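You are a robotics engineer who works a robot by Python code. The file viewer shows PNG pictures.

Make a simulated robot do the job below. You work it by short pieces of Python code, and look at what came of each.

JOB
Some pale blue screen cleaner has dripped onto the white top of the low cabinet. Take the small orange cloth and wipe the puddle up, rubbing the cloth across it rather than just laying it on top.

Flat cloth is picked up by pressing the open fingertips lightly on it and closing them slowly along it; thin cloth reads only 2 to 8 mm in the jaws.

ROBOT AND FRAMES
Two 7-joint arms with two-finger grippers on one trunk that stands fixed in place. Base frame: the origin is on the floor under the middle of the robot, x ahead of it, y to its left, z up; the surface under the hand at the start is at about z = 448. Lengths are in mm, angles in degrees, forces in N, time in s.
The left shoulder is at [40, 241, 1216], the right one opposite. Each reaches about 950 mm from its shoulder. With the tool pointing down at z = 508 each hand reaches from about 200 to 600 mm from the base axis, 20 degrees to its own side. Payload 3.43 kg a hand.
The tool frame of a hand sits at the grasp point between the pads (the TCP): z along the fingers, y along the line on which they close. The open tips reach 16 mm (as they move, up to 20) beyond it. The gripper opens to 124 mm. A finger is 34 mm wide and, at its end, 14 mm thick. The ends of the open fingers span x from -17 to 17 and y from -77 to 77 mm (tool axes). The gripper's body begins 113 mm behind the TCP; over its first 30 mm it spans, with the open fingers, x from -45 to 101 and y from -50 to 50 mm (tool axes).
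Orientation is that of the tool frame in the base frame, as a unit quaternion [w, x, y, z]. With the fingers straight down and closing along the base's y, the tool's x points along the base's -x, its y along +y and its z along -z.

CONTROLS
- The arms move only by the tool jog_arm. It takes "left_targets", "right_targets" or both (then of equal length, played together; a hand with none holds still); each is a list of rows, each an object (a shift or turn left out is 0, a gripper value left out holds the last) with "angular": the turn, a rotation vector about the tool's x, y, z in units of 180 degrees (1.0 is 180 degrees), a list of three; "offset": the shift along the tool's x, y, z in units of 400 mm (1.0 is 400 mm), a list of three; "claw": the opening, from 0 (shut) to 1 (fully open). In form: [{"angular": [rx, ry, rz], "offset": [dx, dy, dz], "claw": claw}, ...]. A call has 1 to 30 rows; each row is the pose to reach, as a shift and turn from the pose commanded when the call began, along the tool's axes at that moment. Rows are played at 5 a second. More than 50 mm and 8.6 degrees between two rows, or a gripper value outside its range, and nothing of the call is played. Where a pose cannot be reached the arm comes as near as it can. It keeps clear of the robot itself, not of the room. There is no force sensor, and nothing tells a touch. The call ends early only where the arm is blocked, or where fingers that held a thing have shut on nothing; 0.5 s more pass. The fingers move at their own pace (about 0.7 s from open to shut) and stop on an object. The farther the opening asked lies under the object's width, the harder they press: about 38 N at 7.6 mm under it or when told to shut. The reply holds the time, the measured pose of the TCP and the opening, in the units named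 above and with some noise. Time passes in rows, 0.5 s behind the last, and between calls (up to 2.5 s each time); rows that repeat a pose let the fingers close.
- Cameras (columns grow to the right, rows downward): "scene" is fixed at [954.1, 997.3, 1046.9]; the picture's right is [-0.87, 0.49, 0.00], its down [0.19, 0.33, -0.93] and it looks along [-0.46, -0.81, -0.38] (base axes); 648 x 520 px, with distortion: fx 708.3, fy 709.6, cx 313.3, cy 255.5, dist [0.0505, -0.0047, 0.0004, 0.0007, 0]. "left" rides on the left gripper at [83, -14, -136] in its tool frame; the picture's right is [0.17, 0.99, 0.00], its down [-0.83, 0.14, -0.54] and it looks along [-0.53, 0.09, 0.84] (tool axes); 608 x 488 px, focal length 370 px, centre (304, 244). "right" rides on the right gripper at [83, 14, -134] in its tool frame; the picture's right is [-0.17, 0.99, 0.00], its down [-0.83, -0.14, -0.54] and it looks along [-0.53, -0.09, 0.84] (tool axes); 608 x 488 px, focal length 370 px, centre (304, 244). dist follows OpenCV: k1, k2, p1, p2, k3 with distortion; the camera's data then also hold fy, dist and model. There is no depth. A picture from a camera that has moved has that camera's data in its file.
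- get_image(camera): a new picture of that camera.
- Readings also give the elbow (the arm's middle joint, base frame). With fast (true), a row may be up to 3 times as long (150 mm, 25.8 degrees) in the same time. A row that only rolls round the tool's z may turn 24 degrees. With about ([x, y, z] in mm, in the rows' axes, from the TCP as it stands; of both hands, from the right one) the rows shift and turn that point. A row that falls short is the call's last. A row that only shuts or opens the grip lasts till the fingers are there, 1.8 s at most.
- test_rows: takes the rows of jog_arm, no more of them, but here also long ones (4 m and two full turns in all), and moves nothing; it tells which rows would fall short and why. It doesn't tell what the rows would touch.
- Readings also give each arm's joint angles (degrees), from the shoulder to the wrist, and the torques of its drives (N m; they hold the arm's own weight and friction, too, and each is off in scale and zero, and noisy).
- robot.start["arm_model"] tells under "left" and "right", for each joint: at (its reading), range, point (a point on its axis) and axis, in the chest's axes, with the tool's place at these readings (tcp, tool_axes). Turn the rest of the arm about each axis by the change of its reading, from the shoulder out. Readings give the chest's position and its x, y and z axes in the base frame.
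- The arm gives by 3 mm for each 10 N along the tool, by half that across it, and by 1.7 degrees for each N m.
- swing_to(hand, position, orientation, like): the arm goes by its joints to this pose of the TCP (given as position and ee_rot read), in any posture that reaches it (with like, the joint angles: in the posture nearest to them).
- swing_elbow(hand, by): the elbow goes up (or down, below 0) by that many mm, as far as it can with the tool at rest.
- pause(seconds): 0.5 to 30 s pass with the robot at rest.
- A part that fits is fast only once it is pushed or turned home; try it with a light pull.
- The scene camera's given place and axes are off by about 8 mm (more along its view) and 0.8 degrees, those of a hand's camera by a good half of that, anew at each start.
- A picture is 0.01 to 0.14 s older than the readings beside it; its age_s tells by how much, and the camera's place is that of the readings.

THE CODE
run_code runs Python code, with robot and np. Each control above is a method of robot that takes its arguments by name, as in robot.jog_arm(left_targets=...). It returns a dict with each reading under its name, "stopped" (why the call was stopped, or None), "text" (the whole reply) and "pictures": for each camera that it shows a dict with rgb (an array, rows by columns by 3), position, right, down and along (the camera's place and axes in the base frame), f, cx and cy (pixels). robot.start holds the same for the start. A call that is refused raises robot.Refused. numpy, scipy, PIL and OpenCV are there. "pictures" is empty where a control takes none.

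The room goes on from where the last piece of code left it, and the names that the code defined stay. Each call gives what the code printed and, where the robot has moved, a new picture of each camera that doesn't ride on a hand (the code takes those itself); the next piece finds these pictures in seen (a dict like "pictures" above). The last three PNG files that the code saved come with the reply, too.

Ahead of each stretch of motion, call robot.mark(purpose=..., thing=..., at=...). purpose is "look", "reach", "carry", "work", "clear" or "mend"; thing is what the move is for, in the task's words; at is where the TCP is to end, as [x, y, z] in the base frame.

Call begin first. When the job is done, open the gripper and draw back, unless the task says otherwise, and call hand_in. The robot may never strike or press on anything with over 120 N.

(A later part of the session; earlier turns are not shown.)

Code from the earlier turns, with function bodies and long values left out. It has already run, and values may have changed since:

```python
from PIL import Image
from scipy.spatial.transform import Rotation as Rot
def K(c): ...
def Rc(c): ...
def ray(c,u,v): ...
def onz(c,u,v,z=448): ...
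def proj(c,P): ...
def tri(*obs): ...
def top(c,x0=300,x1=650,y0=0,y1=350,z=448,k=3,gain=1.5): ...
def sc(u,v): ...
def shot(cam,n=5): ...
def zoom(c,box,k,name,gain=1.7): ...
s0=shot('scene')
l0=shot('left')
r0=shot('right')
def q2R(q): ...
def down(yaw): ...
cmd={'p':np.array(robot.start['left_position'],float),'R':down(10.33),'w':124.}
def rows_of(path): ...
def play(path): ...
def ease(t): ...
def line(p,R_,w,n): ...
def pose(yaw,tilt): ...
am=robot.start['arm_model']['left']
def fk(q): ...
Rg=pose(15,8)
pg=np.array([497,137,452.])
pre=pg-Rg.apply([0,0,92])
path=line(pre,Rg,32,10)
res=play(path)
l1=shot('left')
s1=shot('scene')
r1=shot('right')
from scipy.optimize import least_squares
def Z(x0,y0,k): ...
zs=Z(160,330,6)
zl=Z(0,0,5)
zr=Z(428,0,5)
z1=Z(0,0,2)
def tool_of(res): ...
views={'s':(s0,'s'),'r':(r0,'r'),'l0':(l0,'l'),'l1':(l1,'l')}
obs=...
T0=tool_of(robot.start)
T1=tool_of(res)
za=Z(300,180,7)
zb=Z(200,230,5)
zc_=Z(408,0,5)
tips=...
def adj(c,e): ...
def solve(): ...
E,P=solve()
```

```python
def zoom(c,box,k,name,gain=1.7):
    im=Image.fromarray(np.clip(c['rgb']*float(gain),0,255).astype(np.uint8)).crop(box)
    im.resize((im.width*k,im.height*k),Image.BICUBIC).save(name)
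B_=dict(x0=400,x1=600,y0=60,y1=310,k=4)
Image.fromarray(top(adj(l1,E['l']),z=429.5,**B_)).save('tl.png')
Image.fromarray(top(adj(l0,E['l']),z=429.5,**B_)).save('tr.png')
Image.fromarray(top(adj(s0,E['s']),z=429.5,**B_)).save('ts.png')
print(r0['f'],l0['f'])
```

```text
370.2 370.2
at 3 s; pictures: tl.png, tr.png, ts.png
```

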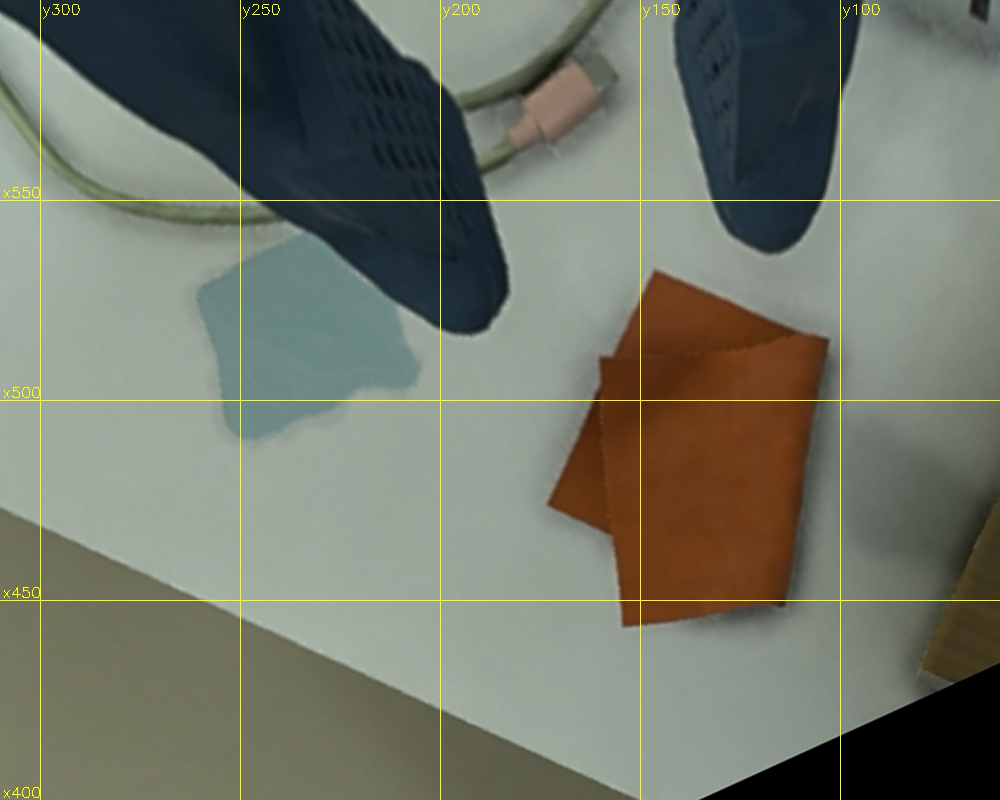

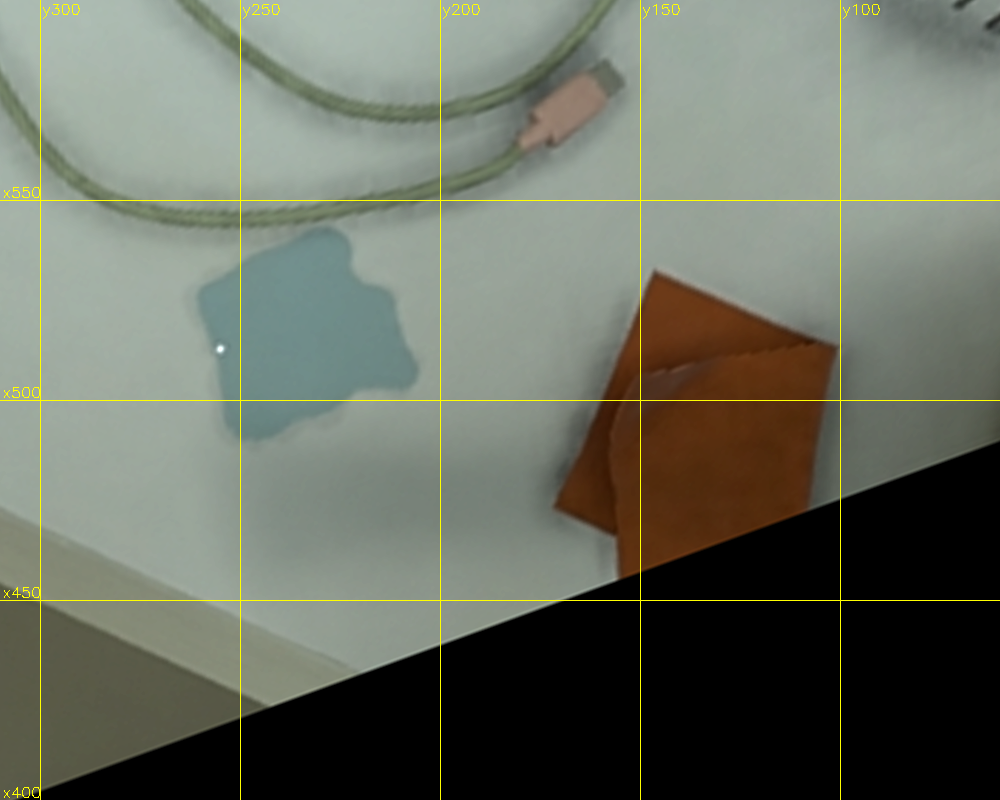

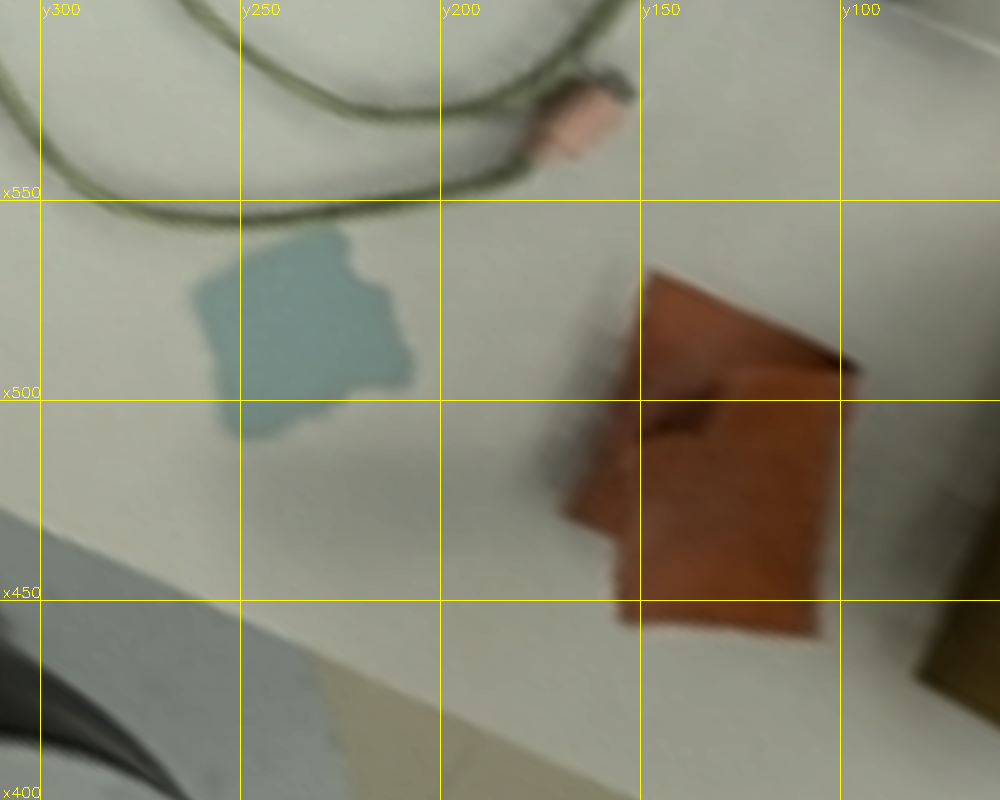

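```python
Rg=pose(4,4)
pg=np.array([489,134.5,458.])
path=line(pg,Rg,27,7)
print(robot.test_rows(left_targets=rows_of(path+[(pg-[0,0,12],Rg,None)]))['text'])
robot.mark(purpose='reach',thing='small orange cloth',at=[489,134.5,451])
res=play(path)
l2=shot('left');s2=shot('scene');r2=shot('right')
zoom(l2,(150,100,450,360),4,'l.png');zoom(s2,(250,320,380,440),8,'s.png',2);zoom(r2,(468,0,608,140),6,'r.png')
```

```text
every row is in reach
stopped None cmd [489.  134.5 458. ]
  clock 4.7
  left_position [490.6, 134.8, 457.1]
  left_ee_rot [0.035, -0.034, 0.999, 0.002]
  left_gripper_width 28.1
  left_joint angles [25.2, 1.4, -35.4, 38.3, 33.7, -66.3, 46.4]
  left_joint torques [12.86, -1.64, 0.31, 8.02, -0.22, -0.01, -0.02]
at 5 s; pictures: scene, l.png, s.png, r.png
```

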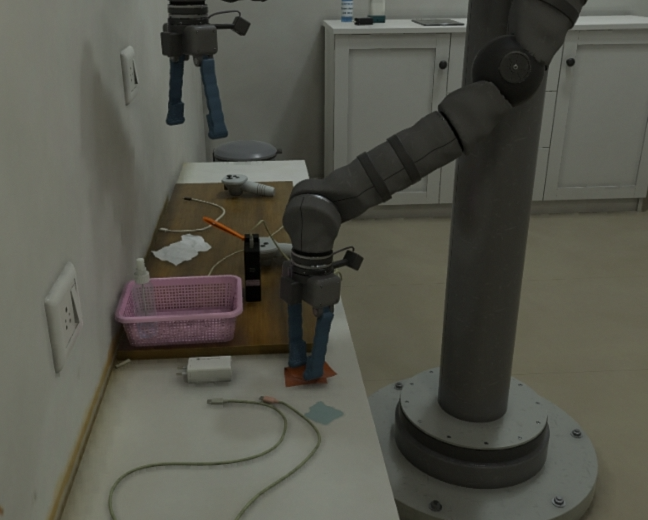

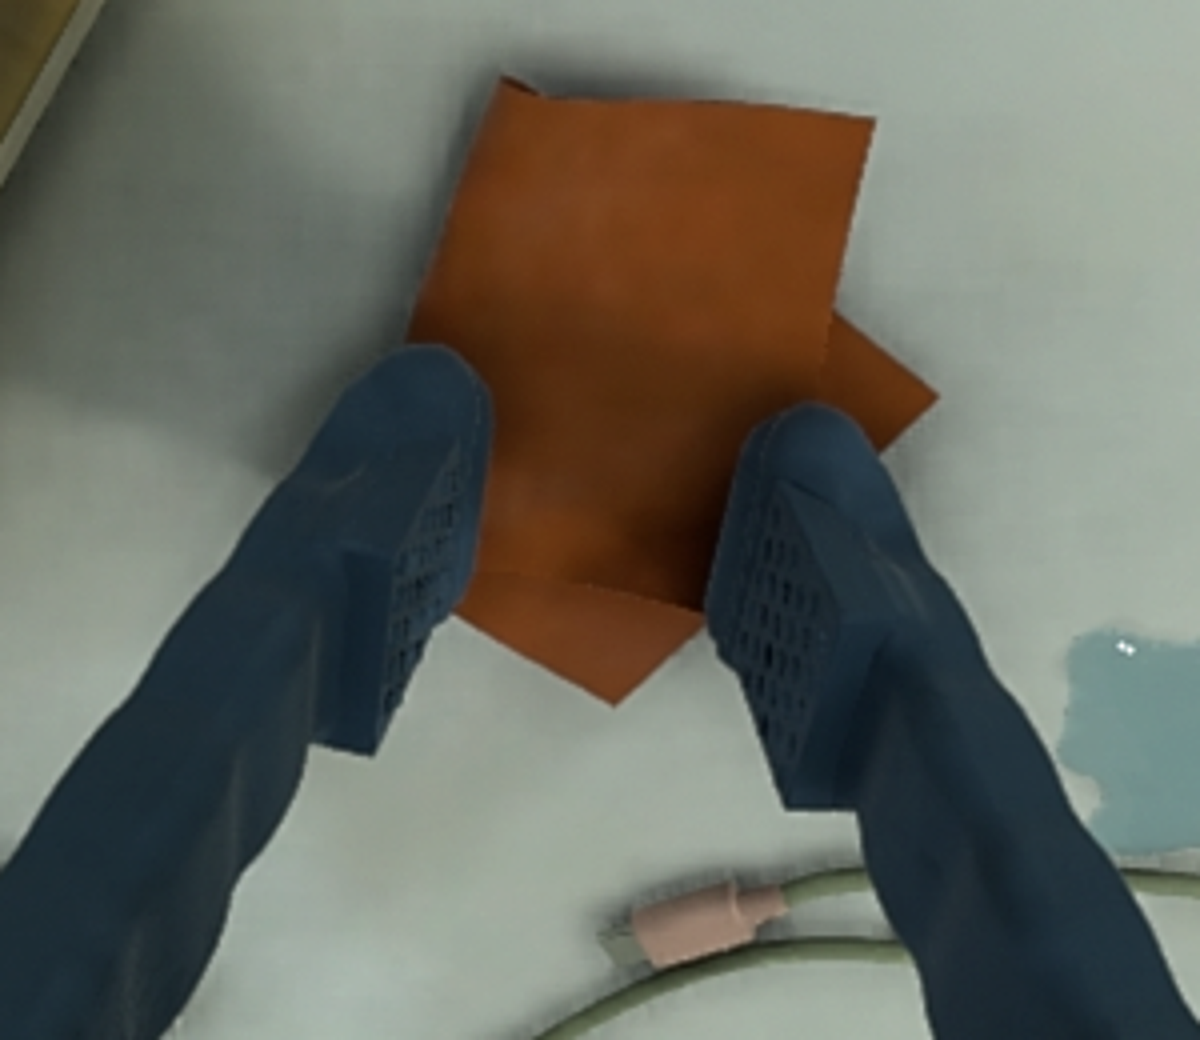

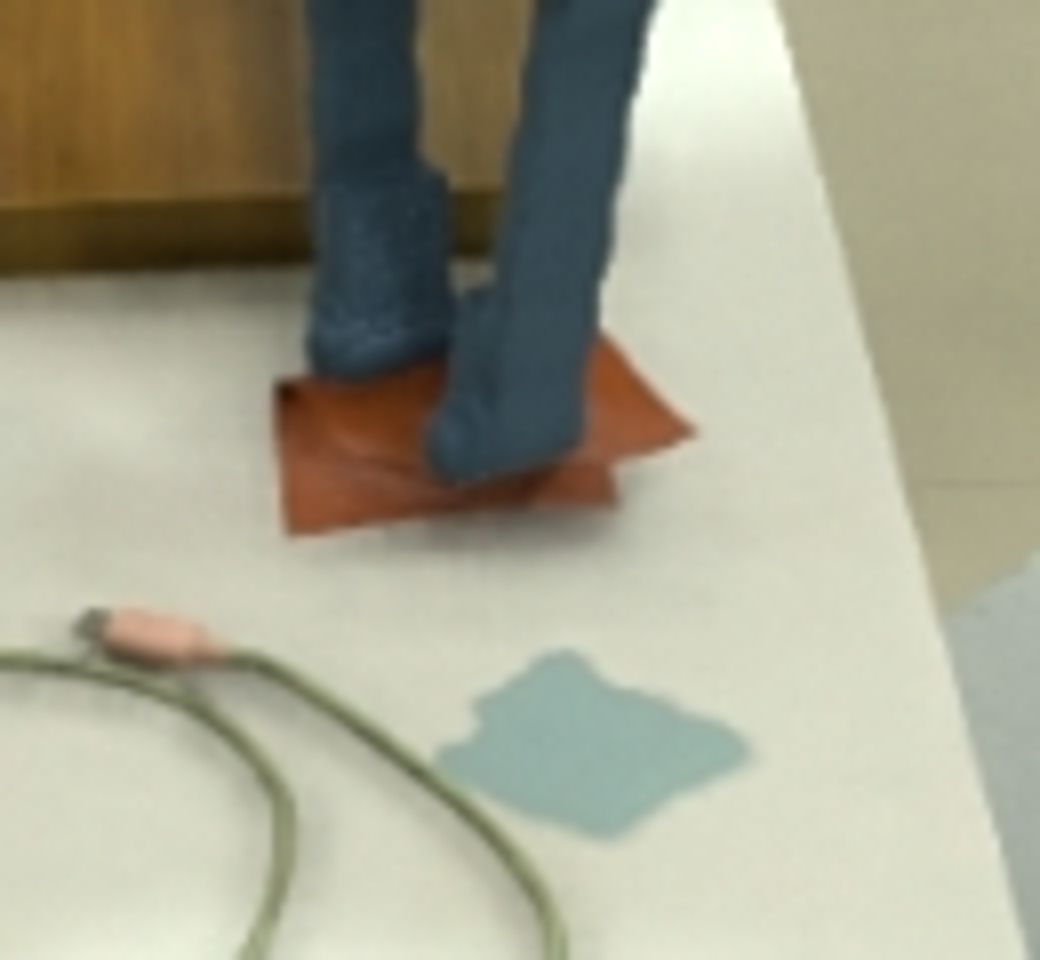

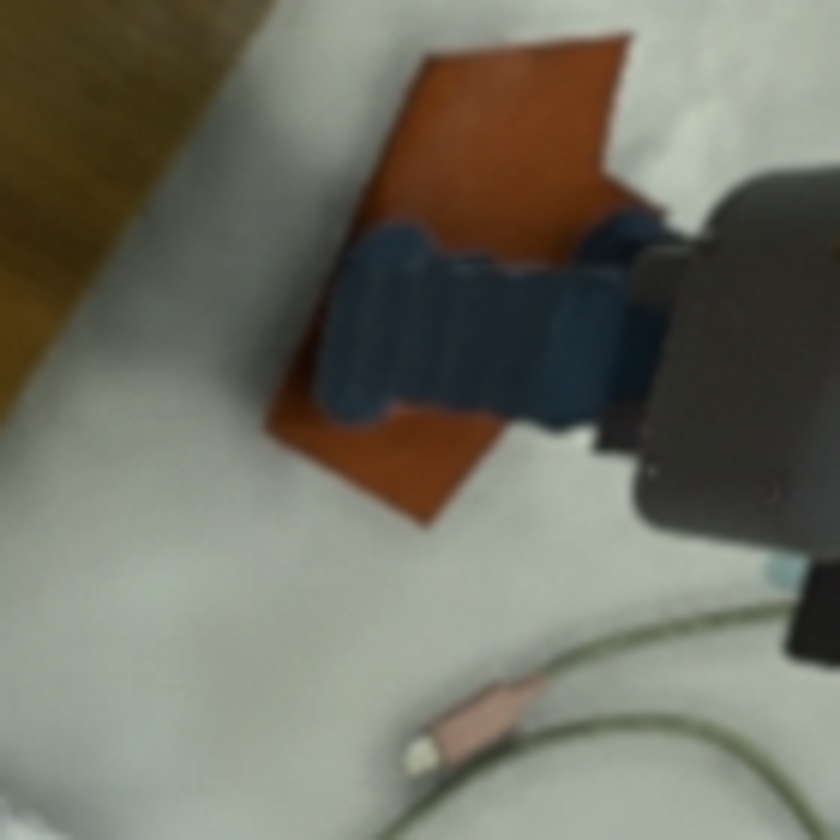

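```python
z2=Z(150,100,4)
views['l2']=(l2,'l')
for n,uv in {'A':(614,707),'B':(941,397),'D':(502,76),'E':(877,118),'plug':(697,925)}.items(): obs[n]['l2']=z2(*uv)
E,P=solve()
base=res
def force(res,base):
    J=fk(res['left_joint angles'])[2]
    d=np.array(res['left_joint torques'])-base['left_joint torques']
    return -np.linalg.lstsq(J,d,rcond=None)[0].round(1)
res=play(line([489,134,451.5],Rg,None,3))
print('force',force(res,base))
l3=shot('left');s3=shot('scene')
zoom(l3,(150,100,450,360),4,'l.png');zoom(s3,(250,320,380,440),8,'s.png',2)
```

```text
{'s': array([-3.34,  0.54,  2.66,  0.5 ,  0.36,  0.26]), 'l': array([ 0.71, -0.94, -4.54, -0.41, -0.56,  0.05]), 'r': array([ 7.800e-01, -8.700e-01, -1.623e+01,  1.000e-02, -1.200e-01,
       -1.600e-01])} [ 9.2  8.2  8.3 12.4] cost 26.550663609758075
A [533.2 147.8 428.7] [0.8 0.6 1.2]
B [473.3 173.9 431.2] [0.6 0.7 1.2]
C [513.4 103.8 433.2] [0.7 0.7 1.3]
D [447.4 114.6 433.5] [0.7 0.7 1.7]
E [443.6 155.6 428.4] [0.7 0.7 1.4]
F [503.3 157.6 443.2] [0.7 0.7 1.4]
plug [572.5 170.5 432.1] [0.8 0.8 1.3]
gtip [655.5 128.5 430.2] [1.1 1.  1.6]
board [430.1  80.4 444.8] [0.7 0.7 1.7]
logo [637.7  46.3 455.7] [1.1 0.9 1.5]
usb [590.9  67.1 440.5] [1.3 0.8 1.7]
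usb3 [598.9  85.  441.1] [1.4 0.9 1.9]
corner [990.3 484.9 427.3] [4.9 3.2 3.7]
[-0.4 -0.1 -0.2 -0.1  0.5  0.7  0.6  0.2 -0.4 -0.5  0.2 -0.2  0.5 -0.4
 -0.   0.   1.2  0.8 -1.5 -0.2 -0.1 -0.5 -0.3  0.2 -0.2  0.9  0.7 -0.5
 -1.9  1.3  0.9 -0.2  1.1 -0.2 -1.   0.2  0.3  0.2 -0.1 -0.3  1.5  0.2
 -0.9  0.1 -0.3 -0.1 -0.5  0.2  0.6  0.1  0.4 -0.1  1.3 -0.  -0.4 -0.1
  1.  -0.5 -1.8  0.9  0.2  0.2 -0.1  0.1 -0.   0.1  0.3  0.1 -0.1  0.
 -0.1  0.3 -2.3  0.4  1.  -0.3 -0.5  0.4  0.4 -0.3 -0.8  0.7  0.6 -0.5
 -1.   0.7  1.  -0.7  0.  -0.1  0.3 -0.3 -0.5  0.5 -0.5 -0.3  0.3 -0.2
  0.5 -0.2 -0.2 -0.6 -0.2 -0.3  0.1 -2.9 -0.2 -1.4 -0.6  0.2  0.6 -0.4
 -0.  -0.1 -0.6  0.1  0.3  0.8  0.6  0.4  0.2 -0.3 -1.1 -1.2 -1.6  0.1
  0.3 -0.3 -4.1  0.  -0.4 -0.5 -0.3  0.7 -0.2  0.4]
stopped None cmd [489.  134.  451.5]
  clock 5.7
  left_position [489.7, 133.3, 451.4]
  left_ee_rot [0.035, -0.034, 0.999, 0.002]
  left_gripper_width 28.1
  left_joint angles [26.3, 0.5, -35.8, 34.7, 33.3, -63.6, 45.2]
  left_joint torques [13.47, -1.74, 0.79, 6.87, -0.19, 0.11, -0.05]
force [-2.   0.1  3.2]
at 6 s; pictures: scene, l.png, s.png
```

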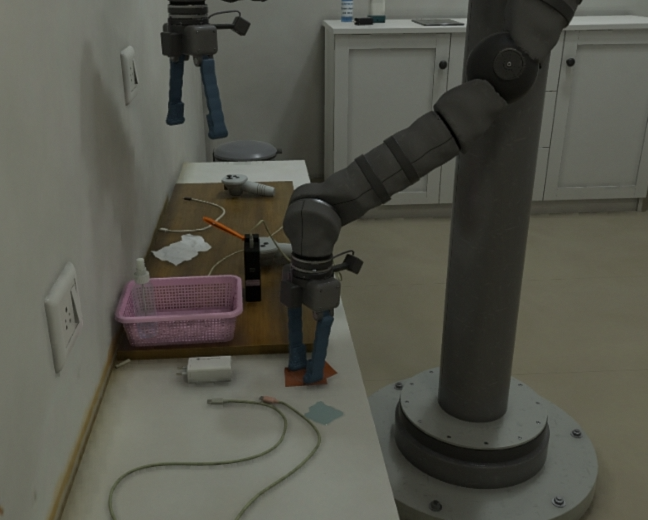

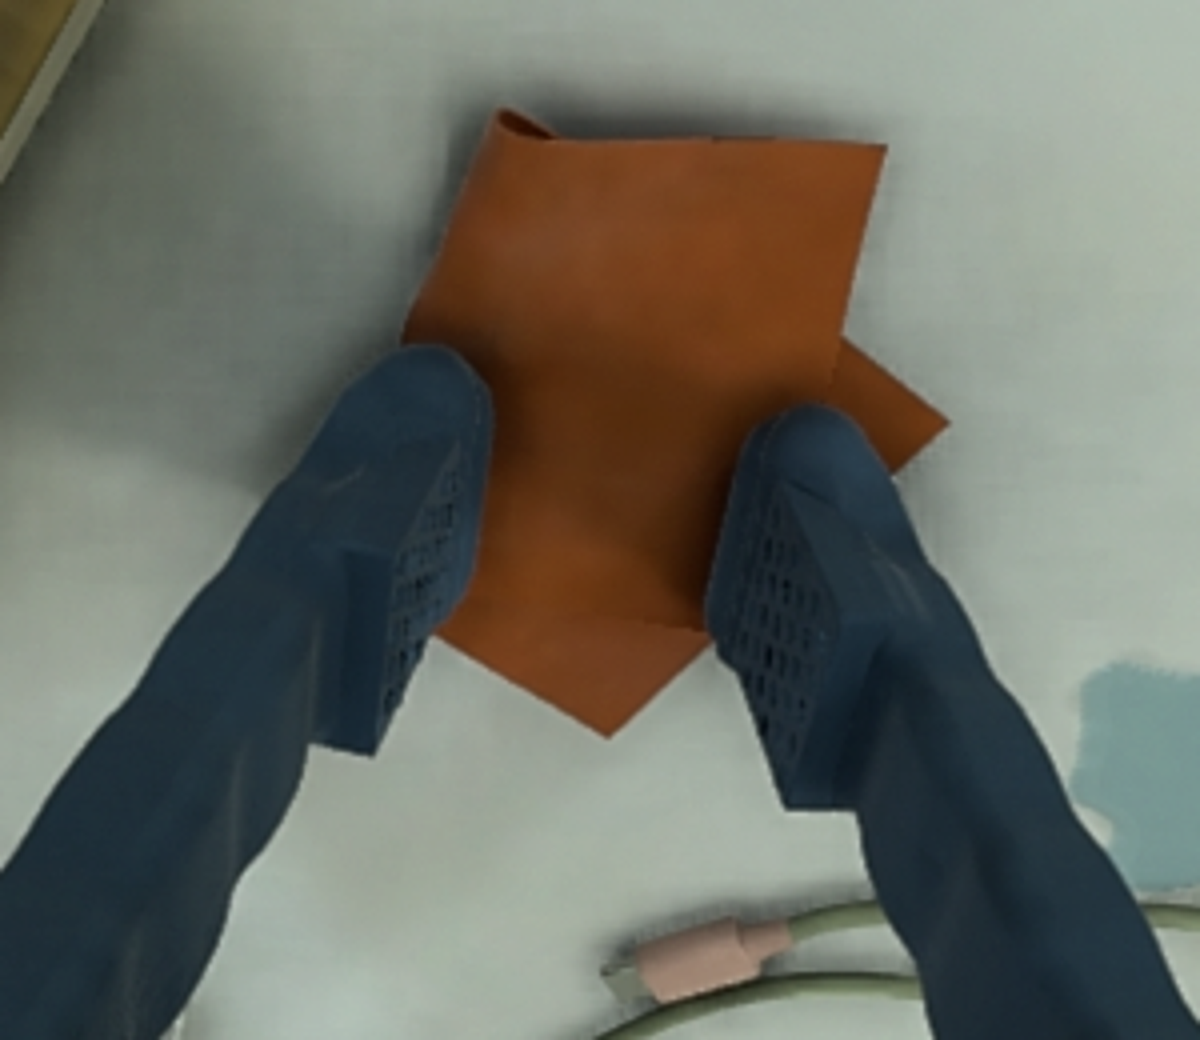

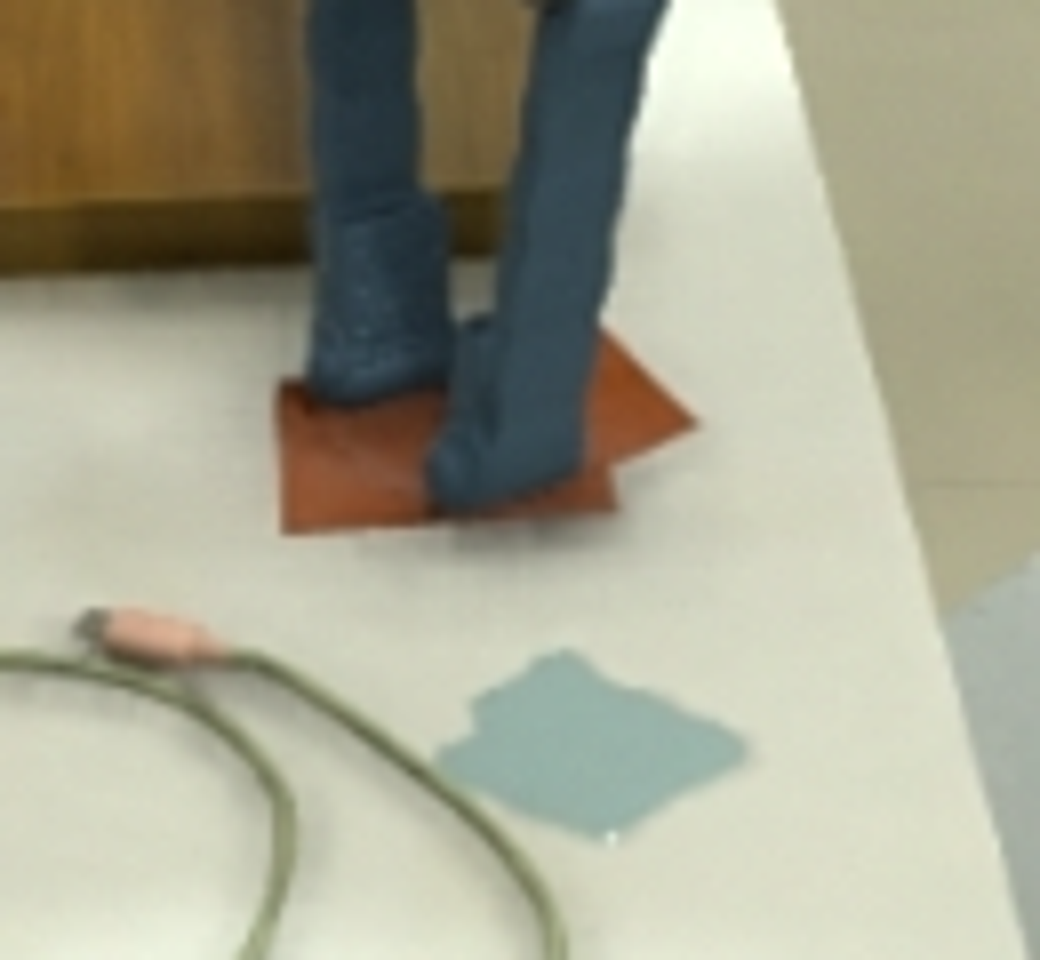

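```python
res=play(line([489,134,449],Rg,None,2))
print('force',force(res,base))
l3=shot('left');s3=shot('scene')
zoom(l3,(150,100,450,360),4,'l.png');zoom(s3,(250,320,380,440),8,'s.png',2)
```

```text
stopped None cmd [489. 134. 449.]
  clock 6.5
  left_position [490.3, 134.0, 449.9]
  left_ee_rot [0.033, -0.034, 0.999, 0.002]
  left_gripper_width 28.1
  left_joint angles [26.6, 0.3, -35.8, 34.0, 33.3, -63.2, 44.8]
  left_joint torques [12.53, -2.39, 0.3, 5.79, -0.18, 0.37, -0.02]
force [-3.5  1.3  8.5]
at 10 s; pictures: scene, l.png, s.png
```

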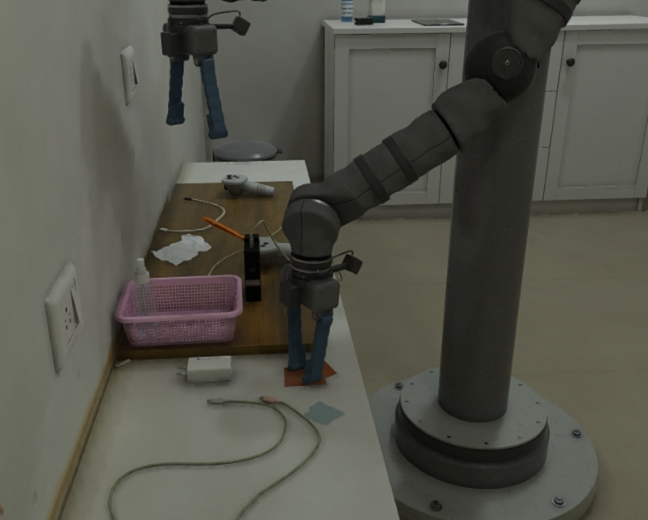

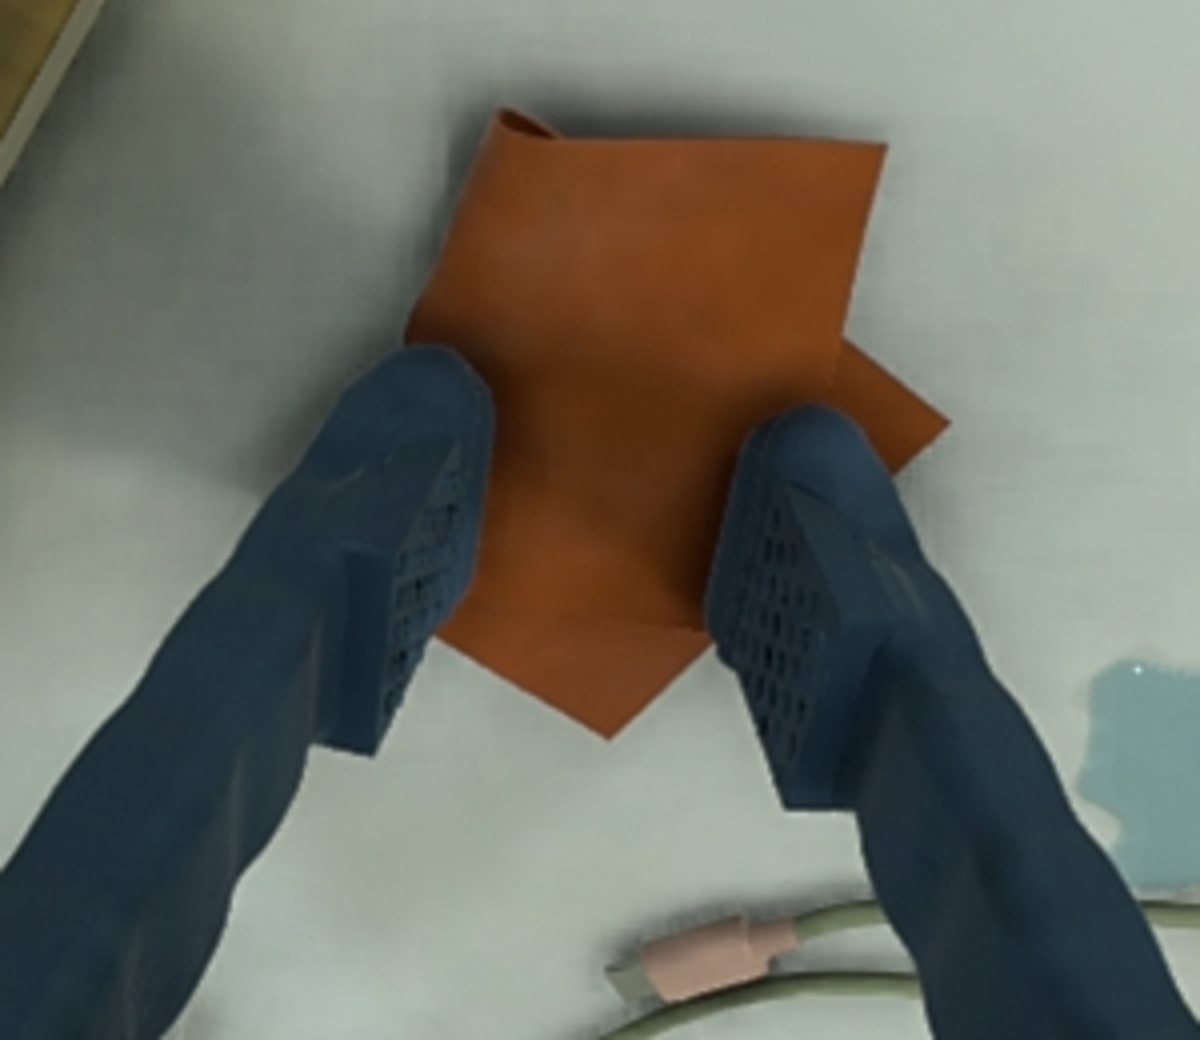

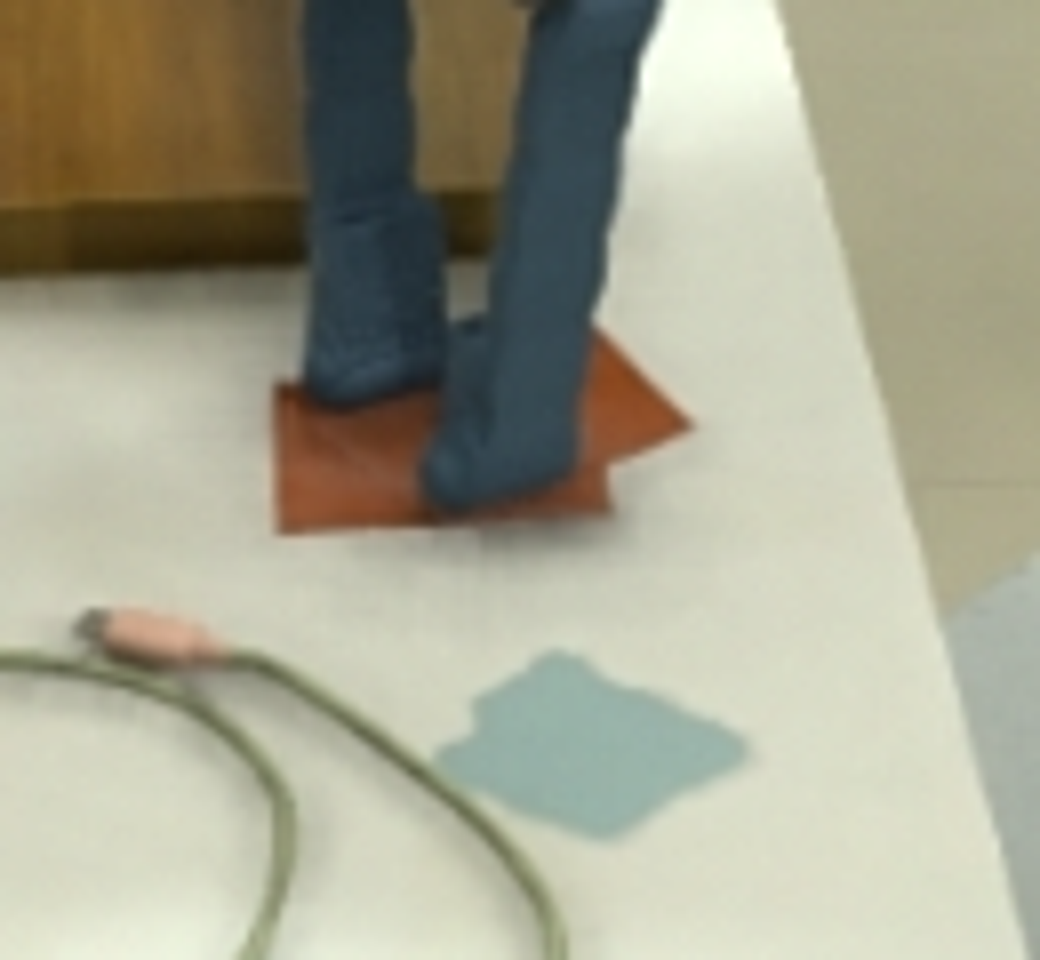

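```python
robot.mark(purpose='reach',thing='small orange cloth',at=[489,134,449])
res=play([(cmd['p'],Rg,w) for w in (23.5,20,16.5,13,9,5,0)])
print('force',force(res,base))
l4=shot('left');s4=shot('scene');r4=shot('right')
zoom(l4,(150,100,450,360),4,'l.png');zoom(s4,(250,320,380,440),8,'s.png',2);zoom(r4,(468,0,608,140),6,'r.png')
```

```text
stopped None cmd [489. 134. 449.]
  clock 37.0
  left_position [489.2, 133.0, 448.3]
  left_ee_rot [0.032, -0.033, 0.999, 0.0]
  left_gripper_width 2.4
  left_joint angles [26.8, 0.1, -35.7, 33.1, 33.4, -62.6, 44.2]
  left_joint torques [13.36, -2.84, 0.33, 7.12, -0.16, 0.06, -0.01]
force [-0.7  1.1  1.4]
at 40 s; pictures: scene, l.png, s.png, r.png
```

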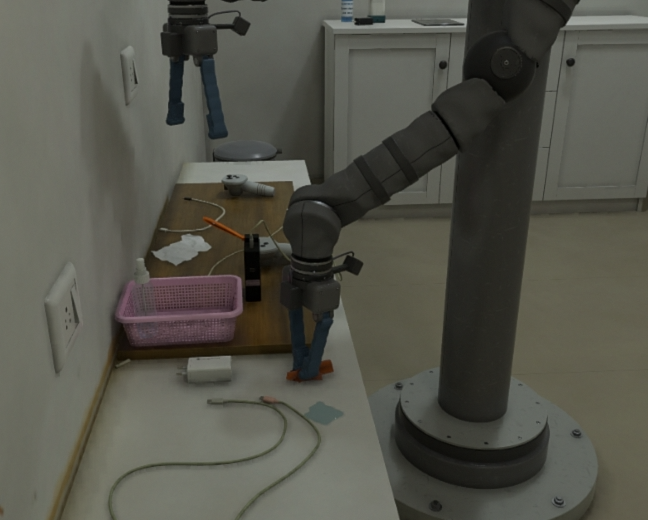

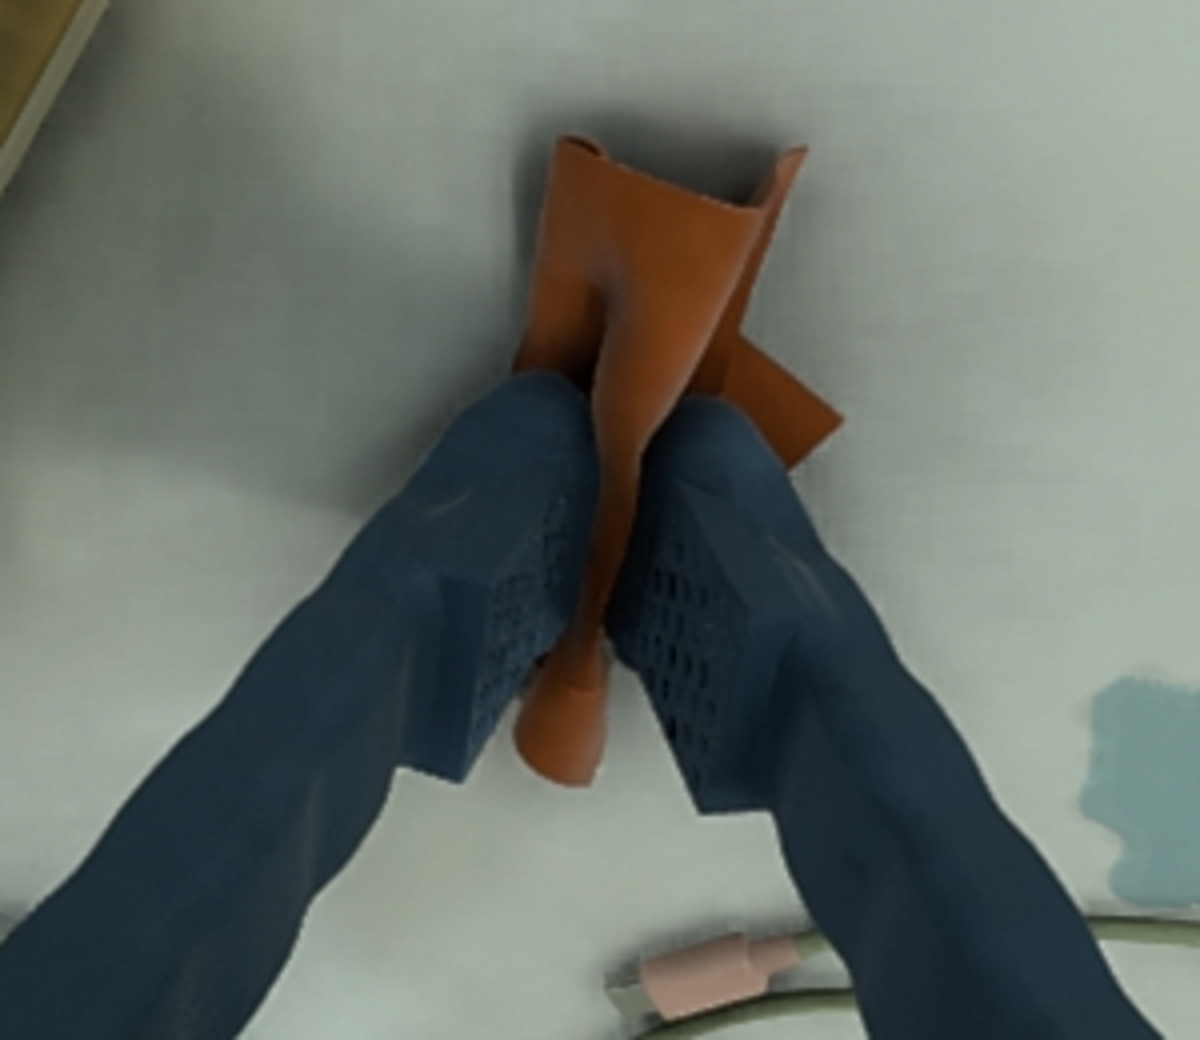

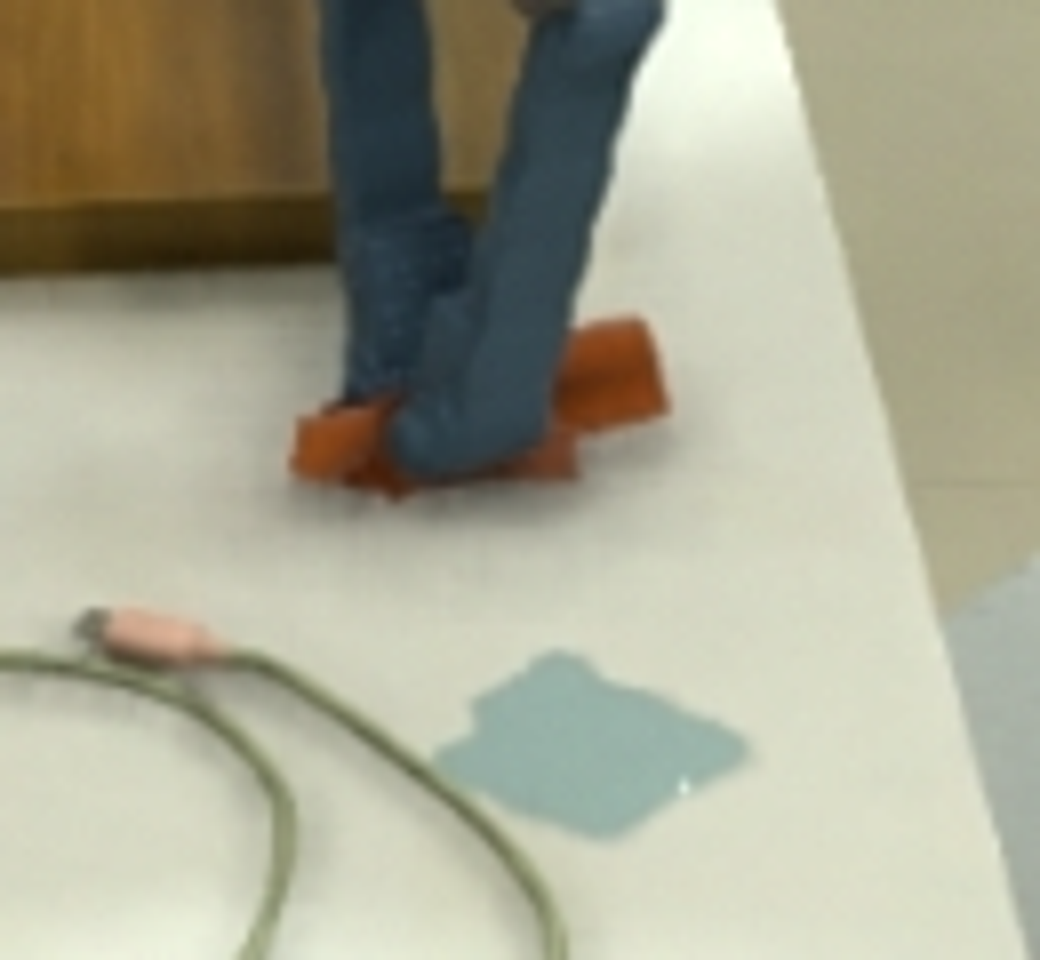

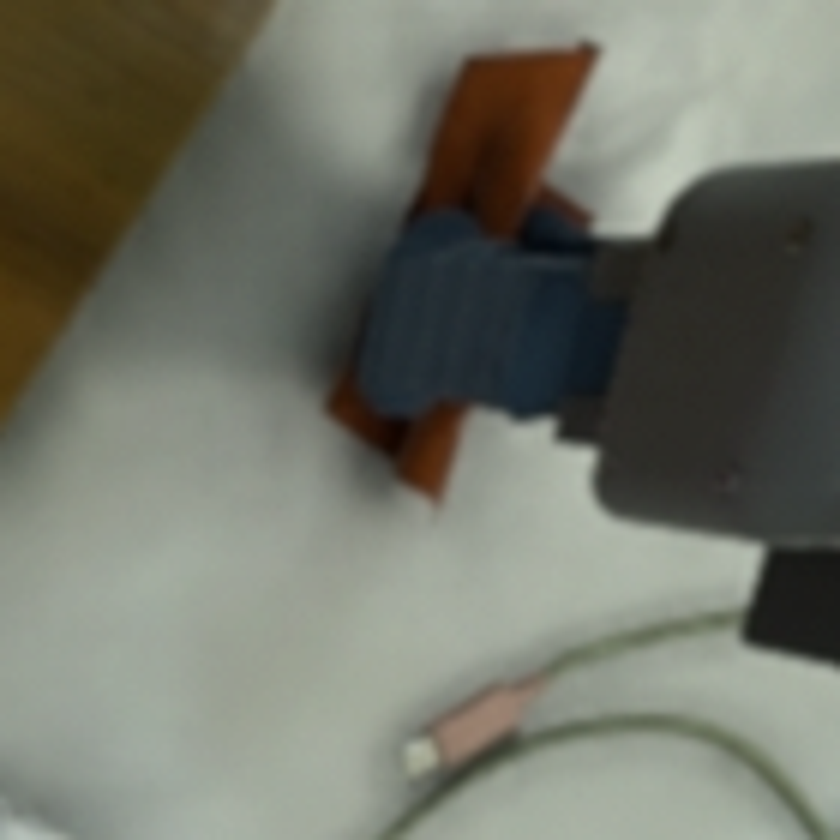

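```python
Rw=pose(4,5)
path=[([489,134,456],Rg,None),([490,137,470],Rg,None),([494,148,482],pose(4,4.3),None),([499,166,482],pose(4,4.7),None),([502,179,470],Rw,None),([503,183,457],Rw,None),([503,184,450],Rw,None),([503,184,447],Rw,None)]
print(robot.test_rows(left_targets=rows_of(path+[([503,280,446],Rw,None)]))['text'])
robot.mark(purpose='carry',thing='small orange cloth',at=[503,184,447])
res=play(path)
print('force',force(res,base))
l5=shot('left',1);s5=res['pictures'].get('scene') or shot('scene',1)
zoom(l5,(150,100,450,360),4,'l.png');zoom(s5,(250,330,380,450),8,'s.png',2)
```

```text
every row is in reach
stopped None cmd [503. 184. 447.]
  clock 42.0
  left_position [504.5, 184.3, 449.3]
  left_ee_rot [0.043, -0.033, 0.999, -0.001]
  left_gripper_width 2.4
  left_joint angles [28.1, 4.0, -35.4, 31.8, 37.1, -59.7, 38.3]
  left_joint torques [12.62, -0.02, 0.46, 5.12, -0.3, 0.2, -0.03]
force [-4.2 -1.7  9. ]
at 42 s; pictures: scene, l.png, s.png
```

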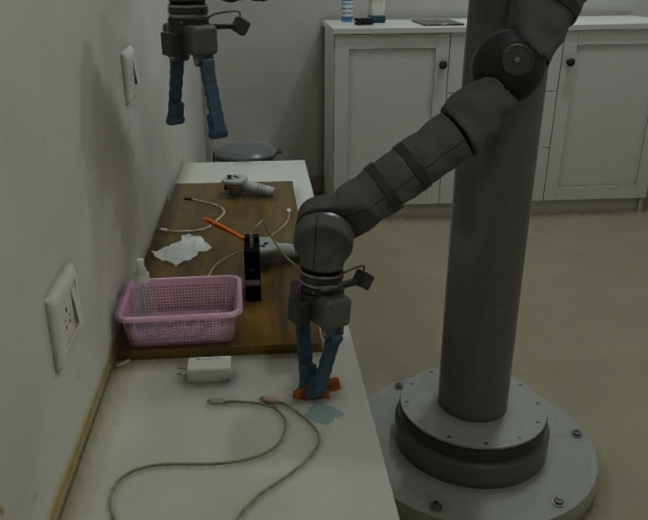

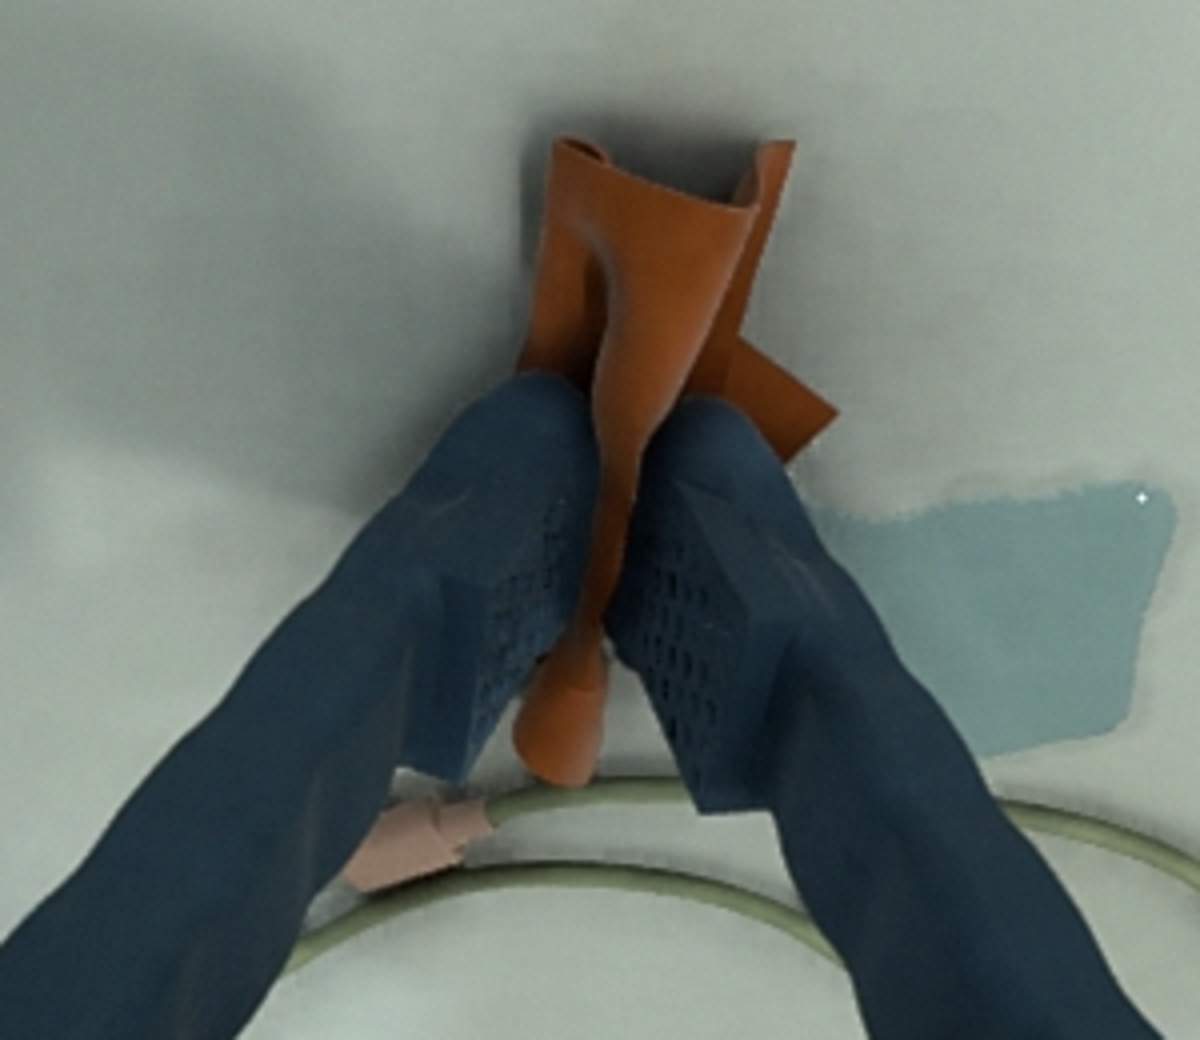

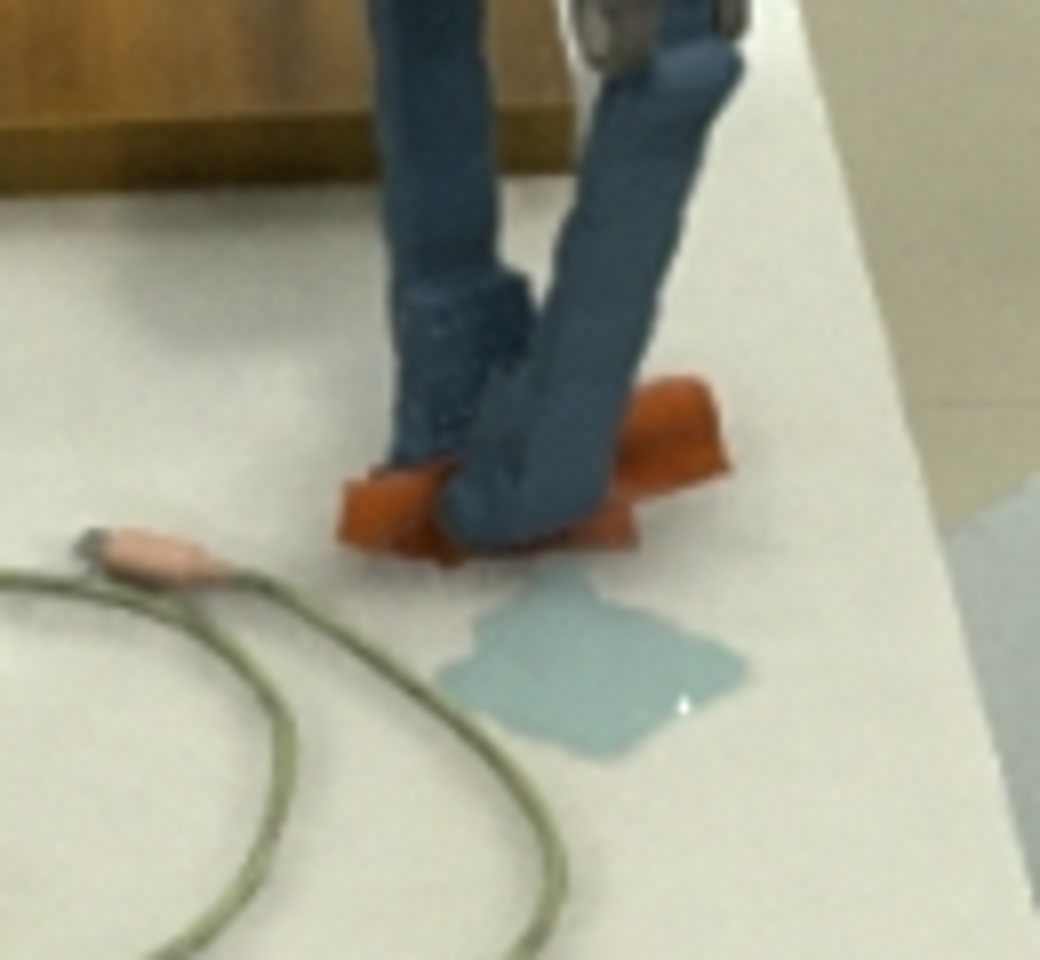

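```python
def stroke(a,b,Ra,Rb,n):
    a=np.array(a,float);b=np.array(b,float);dr=(Rb*Ra.inv()).as_rotvec()
    f=lambda t:.5*t+.5*ease(t)
    return [(a+(b-a)*f(t),Rot.from_rotvec(dr*f(t))*Ra,None) for t in np.arange(1,n+1)/n]
zw=447.
Rw2=pose(4,6)
path=stroke([503,184,zw],[503,272,zw],Rw,Rw,8)+[([509,274,zw],pose(4,5.5),None)]+stroke([513,272,zw],[514,184,zw],Rw2,Rw2,8)
print(robot.test_rows(left_targets=rows_of(path))['text'])
robot.mark(purpose='work',thing='puddle of screen cleaner',at=[514,184,zw])
res=play(path)
print('force',force(res,base), res['pictures'].keys())
l6=shot('left',1);s6=res['pictures'].get('scene') or shot('scene',1)
zoom(l6,(200,100,550,360),4,'l.png');zoom(s6,(250,330,380,450),8,'s.png',2)
```

```text
every row is in reach
stopped None cmd [514. 184. 447.]
  clock 46.3
  left_position [518.7, 186.4, 448.1]
  left_ee_rot [0.05, -0.035, 0.998, 0.003]
  left_gripper_width 2.4
  left_joint angles [30.5, 2.3, -34.3, 26.3, 35.2, -56.2, 36.1]
  left_joint torques [10.76, -4.17, -0.15, 4.93, 0.5, 0.48, 0.08]
force [-1.3  2.6  8.8] dict_keys([])
at 47 s; pictures: scene, l.png, s.png
```

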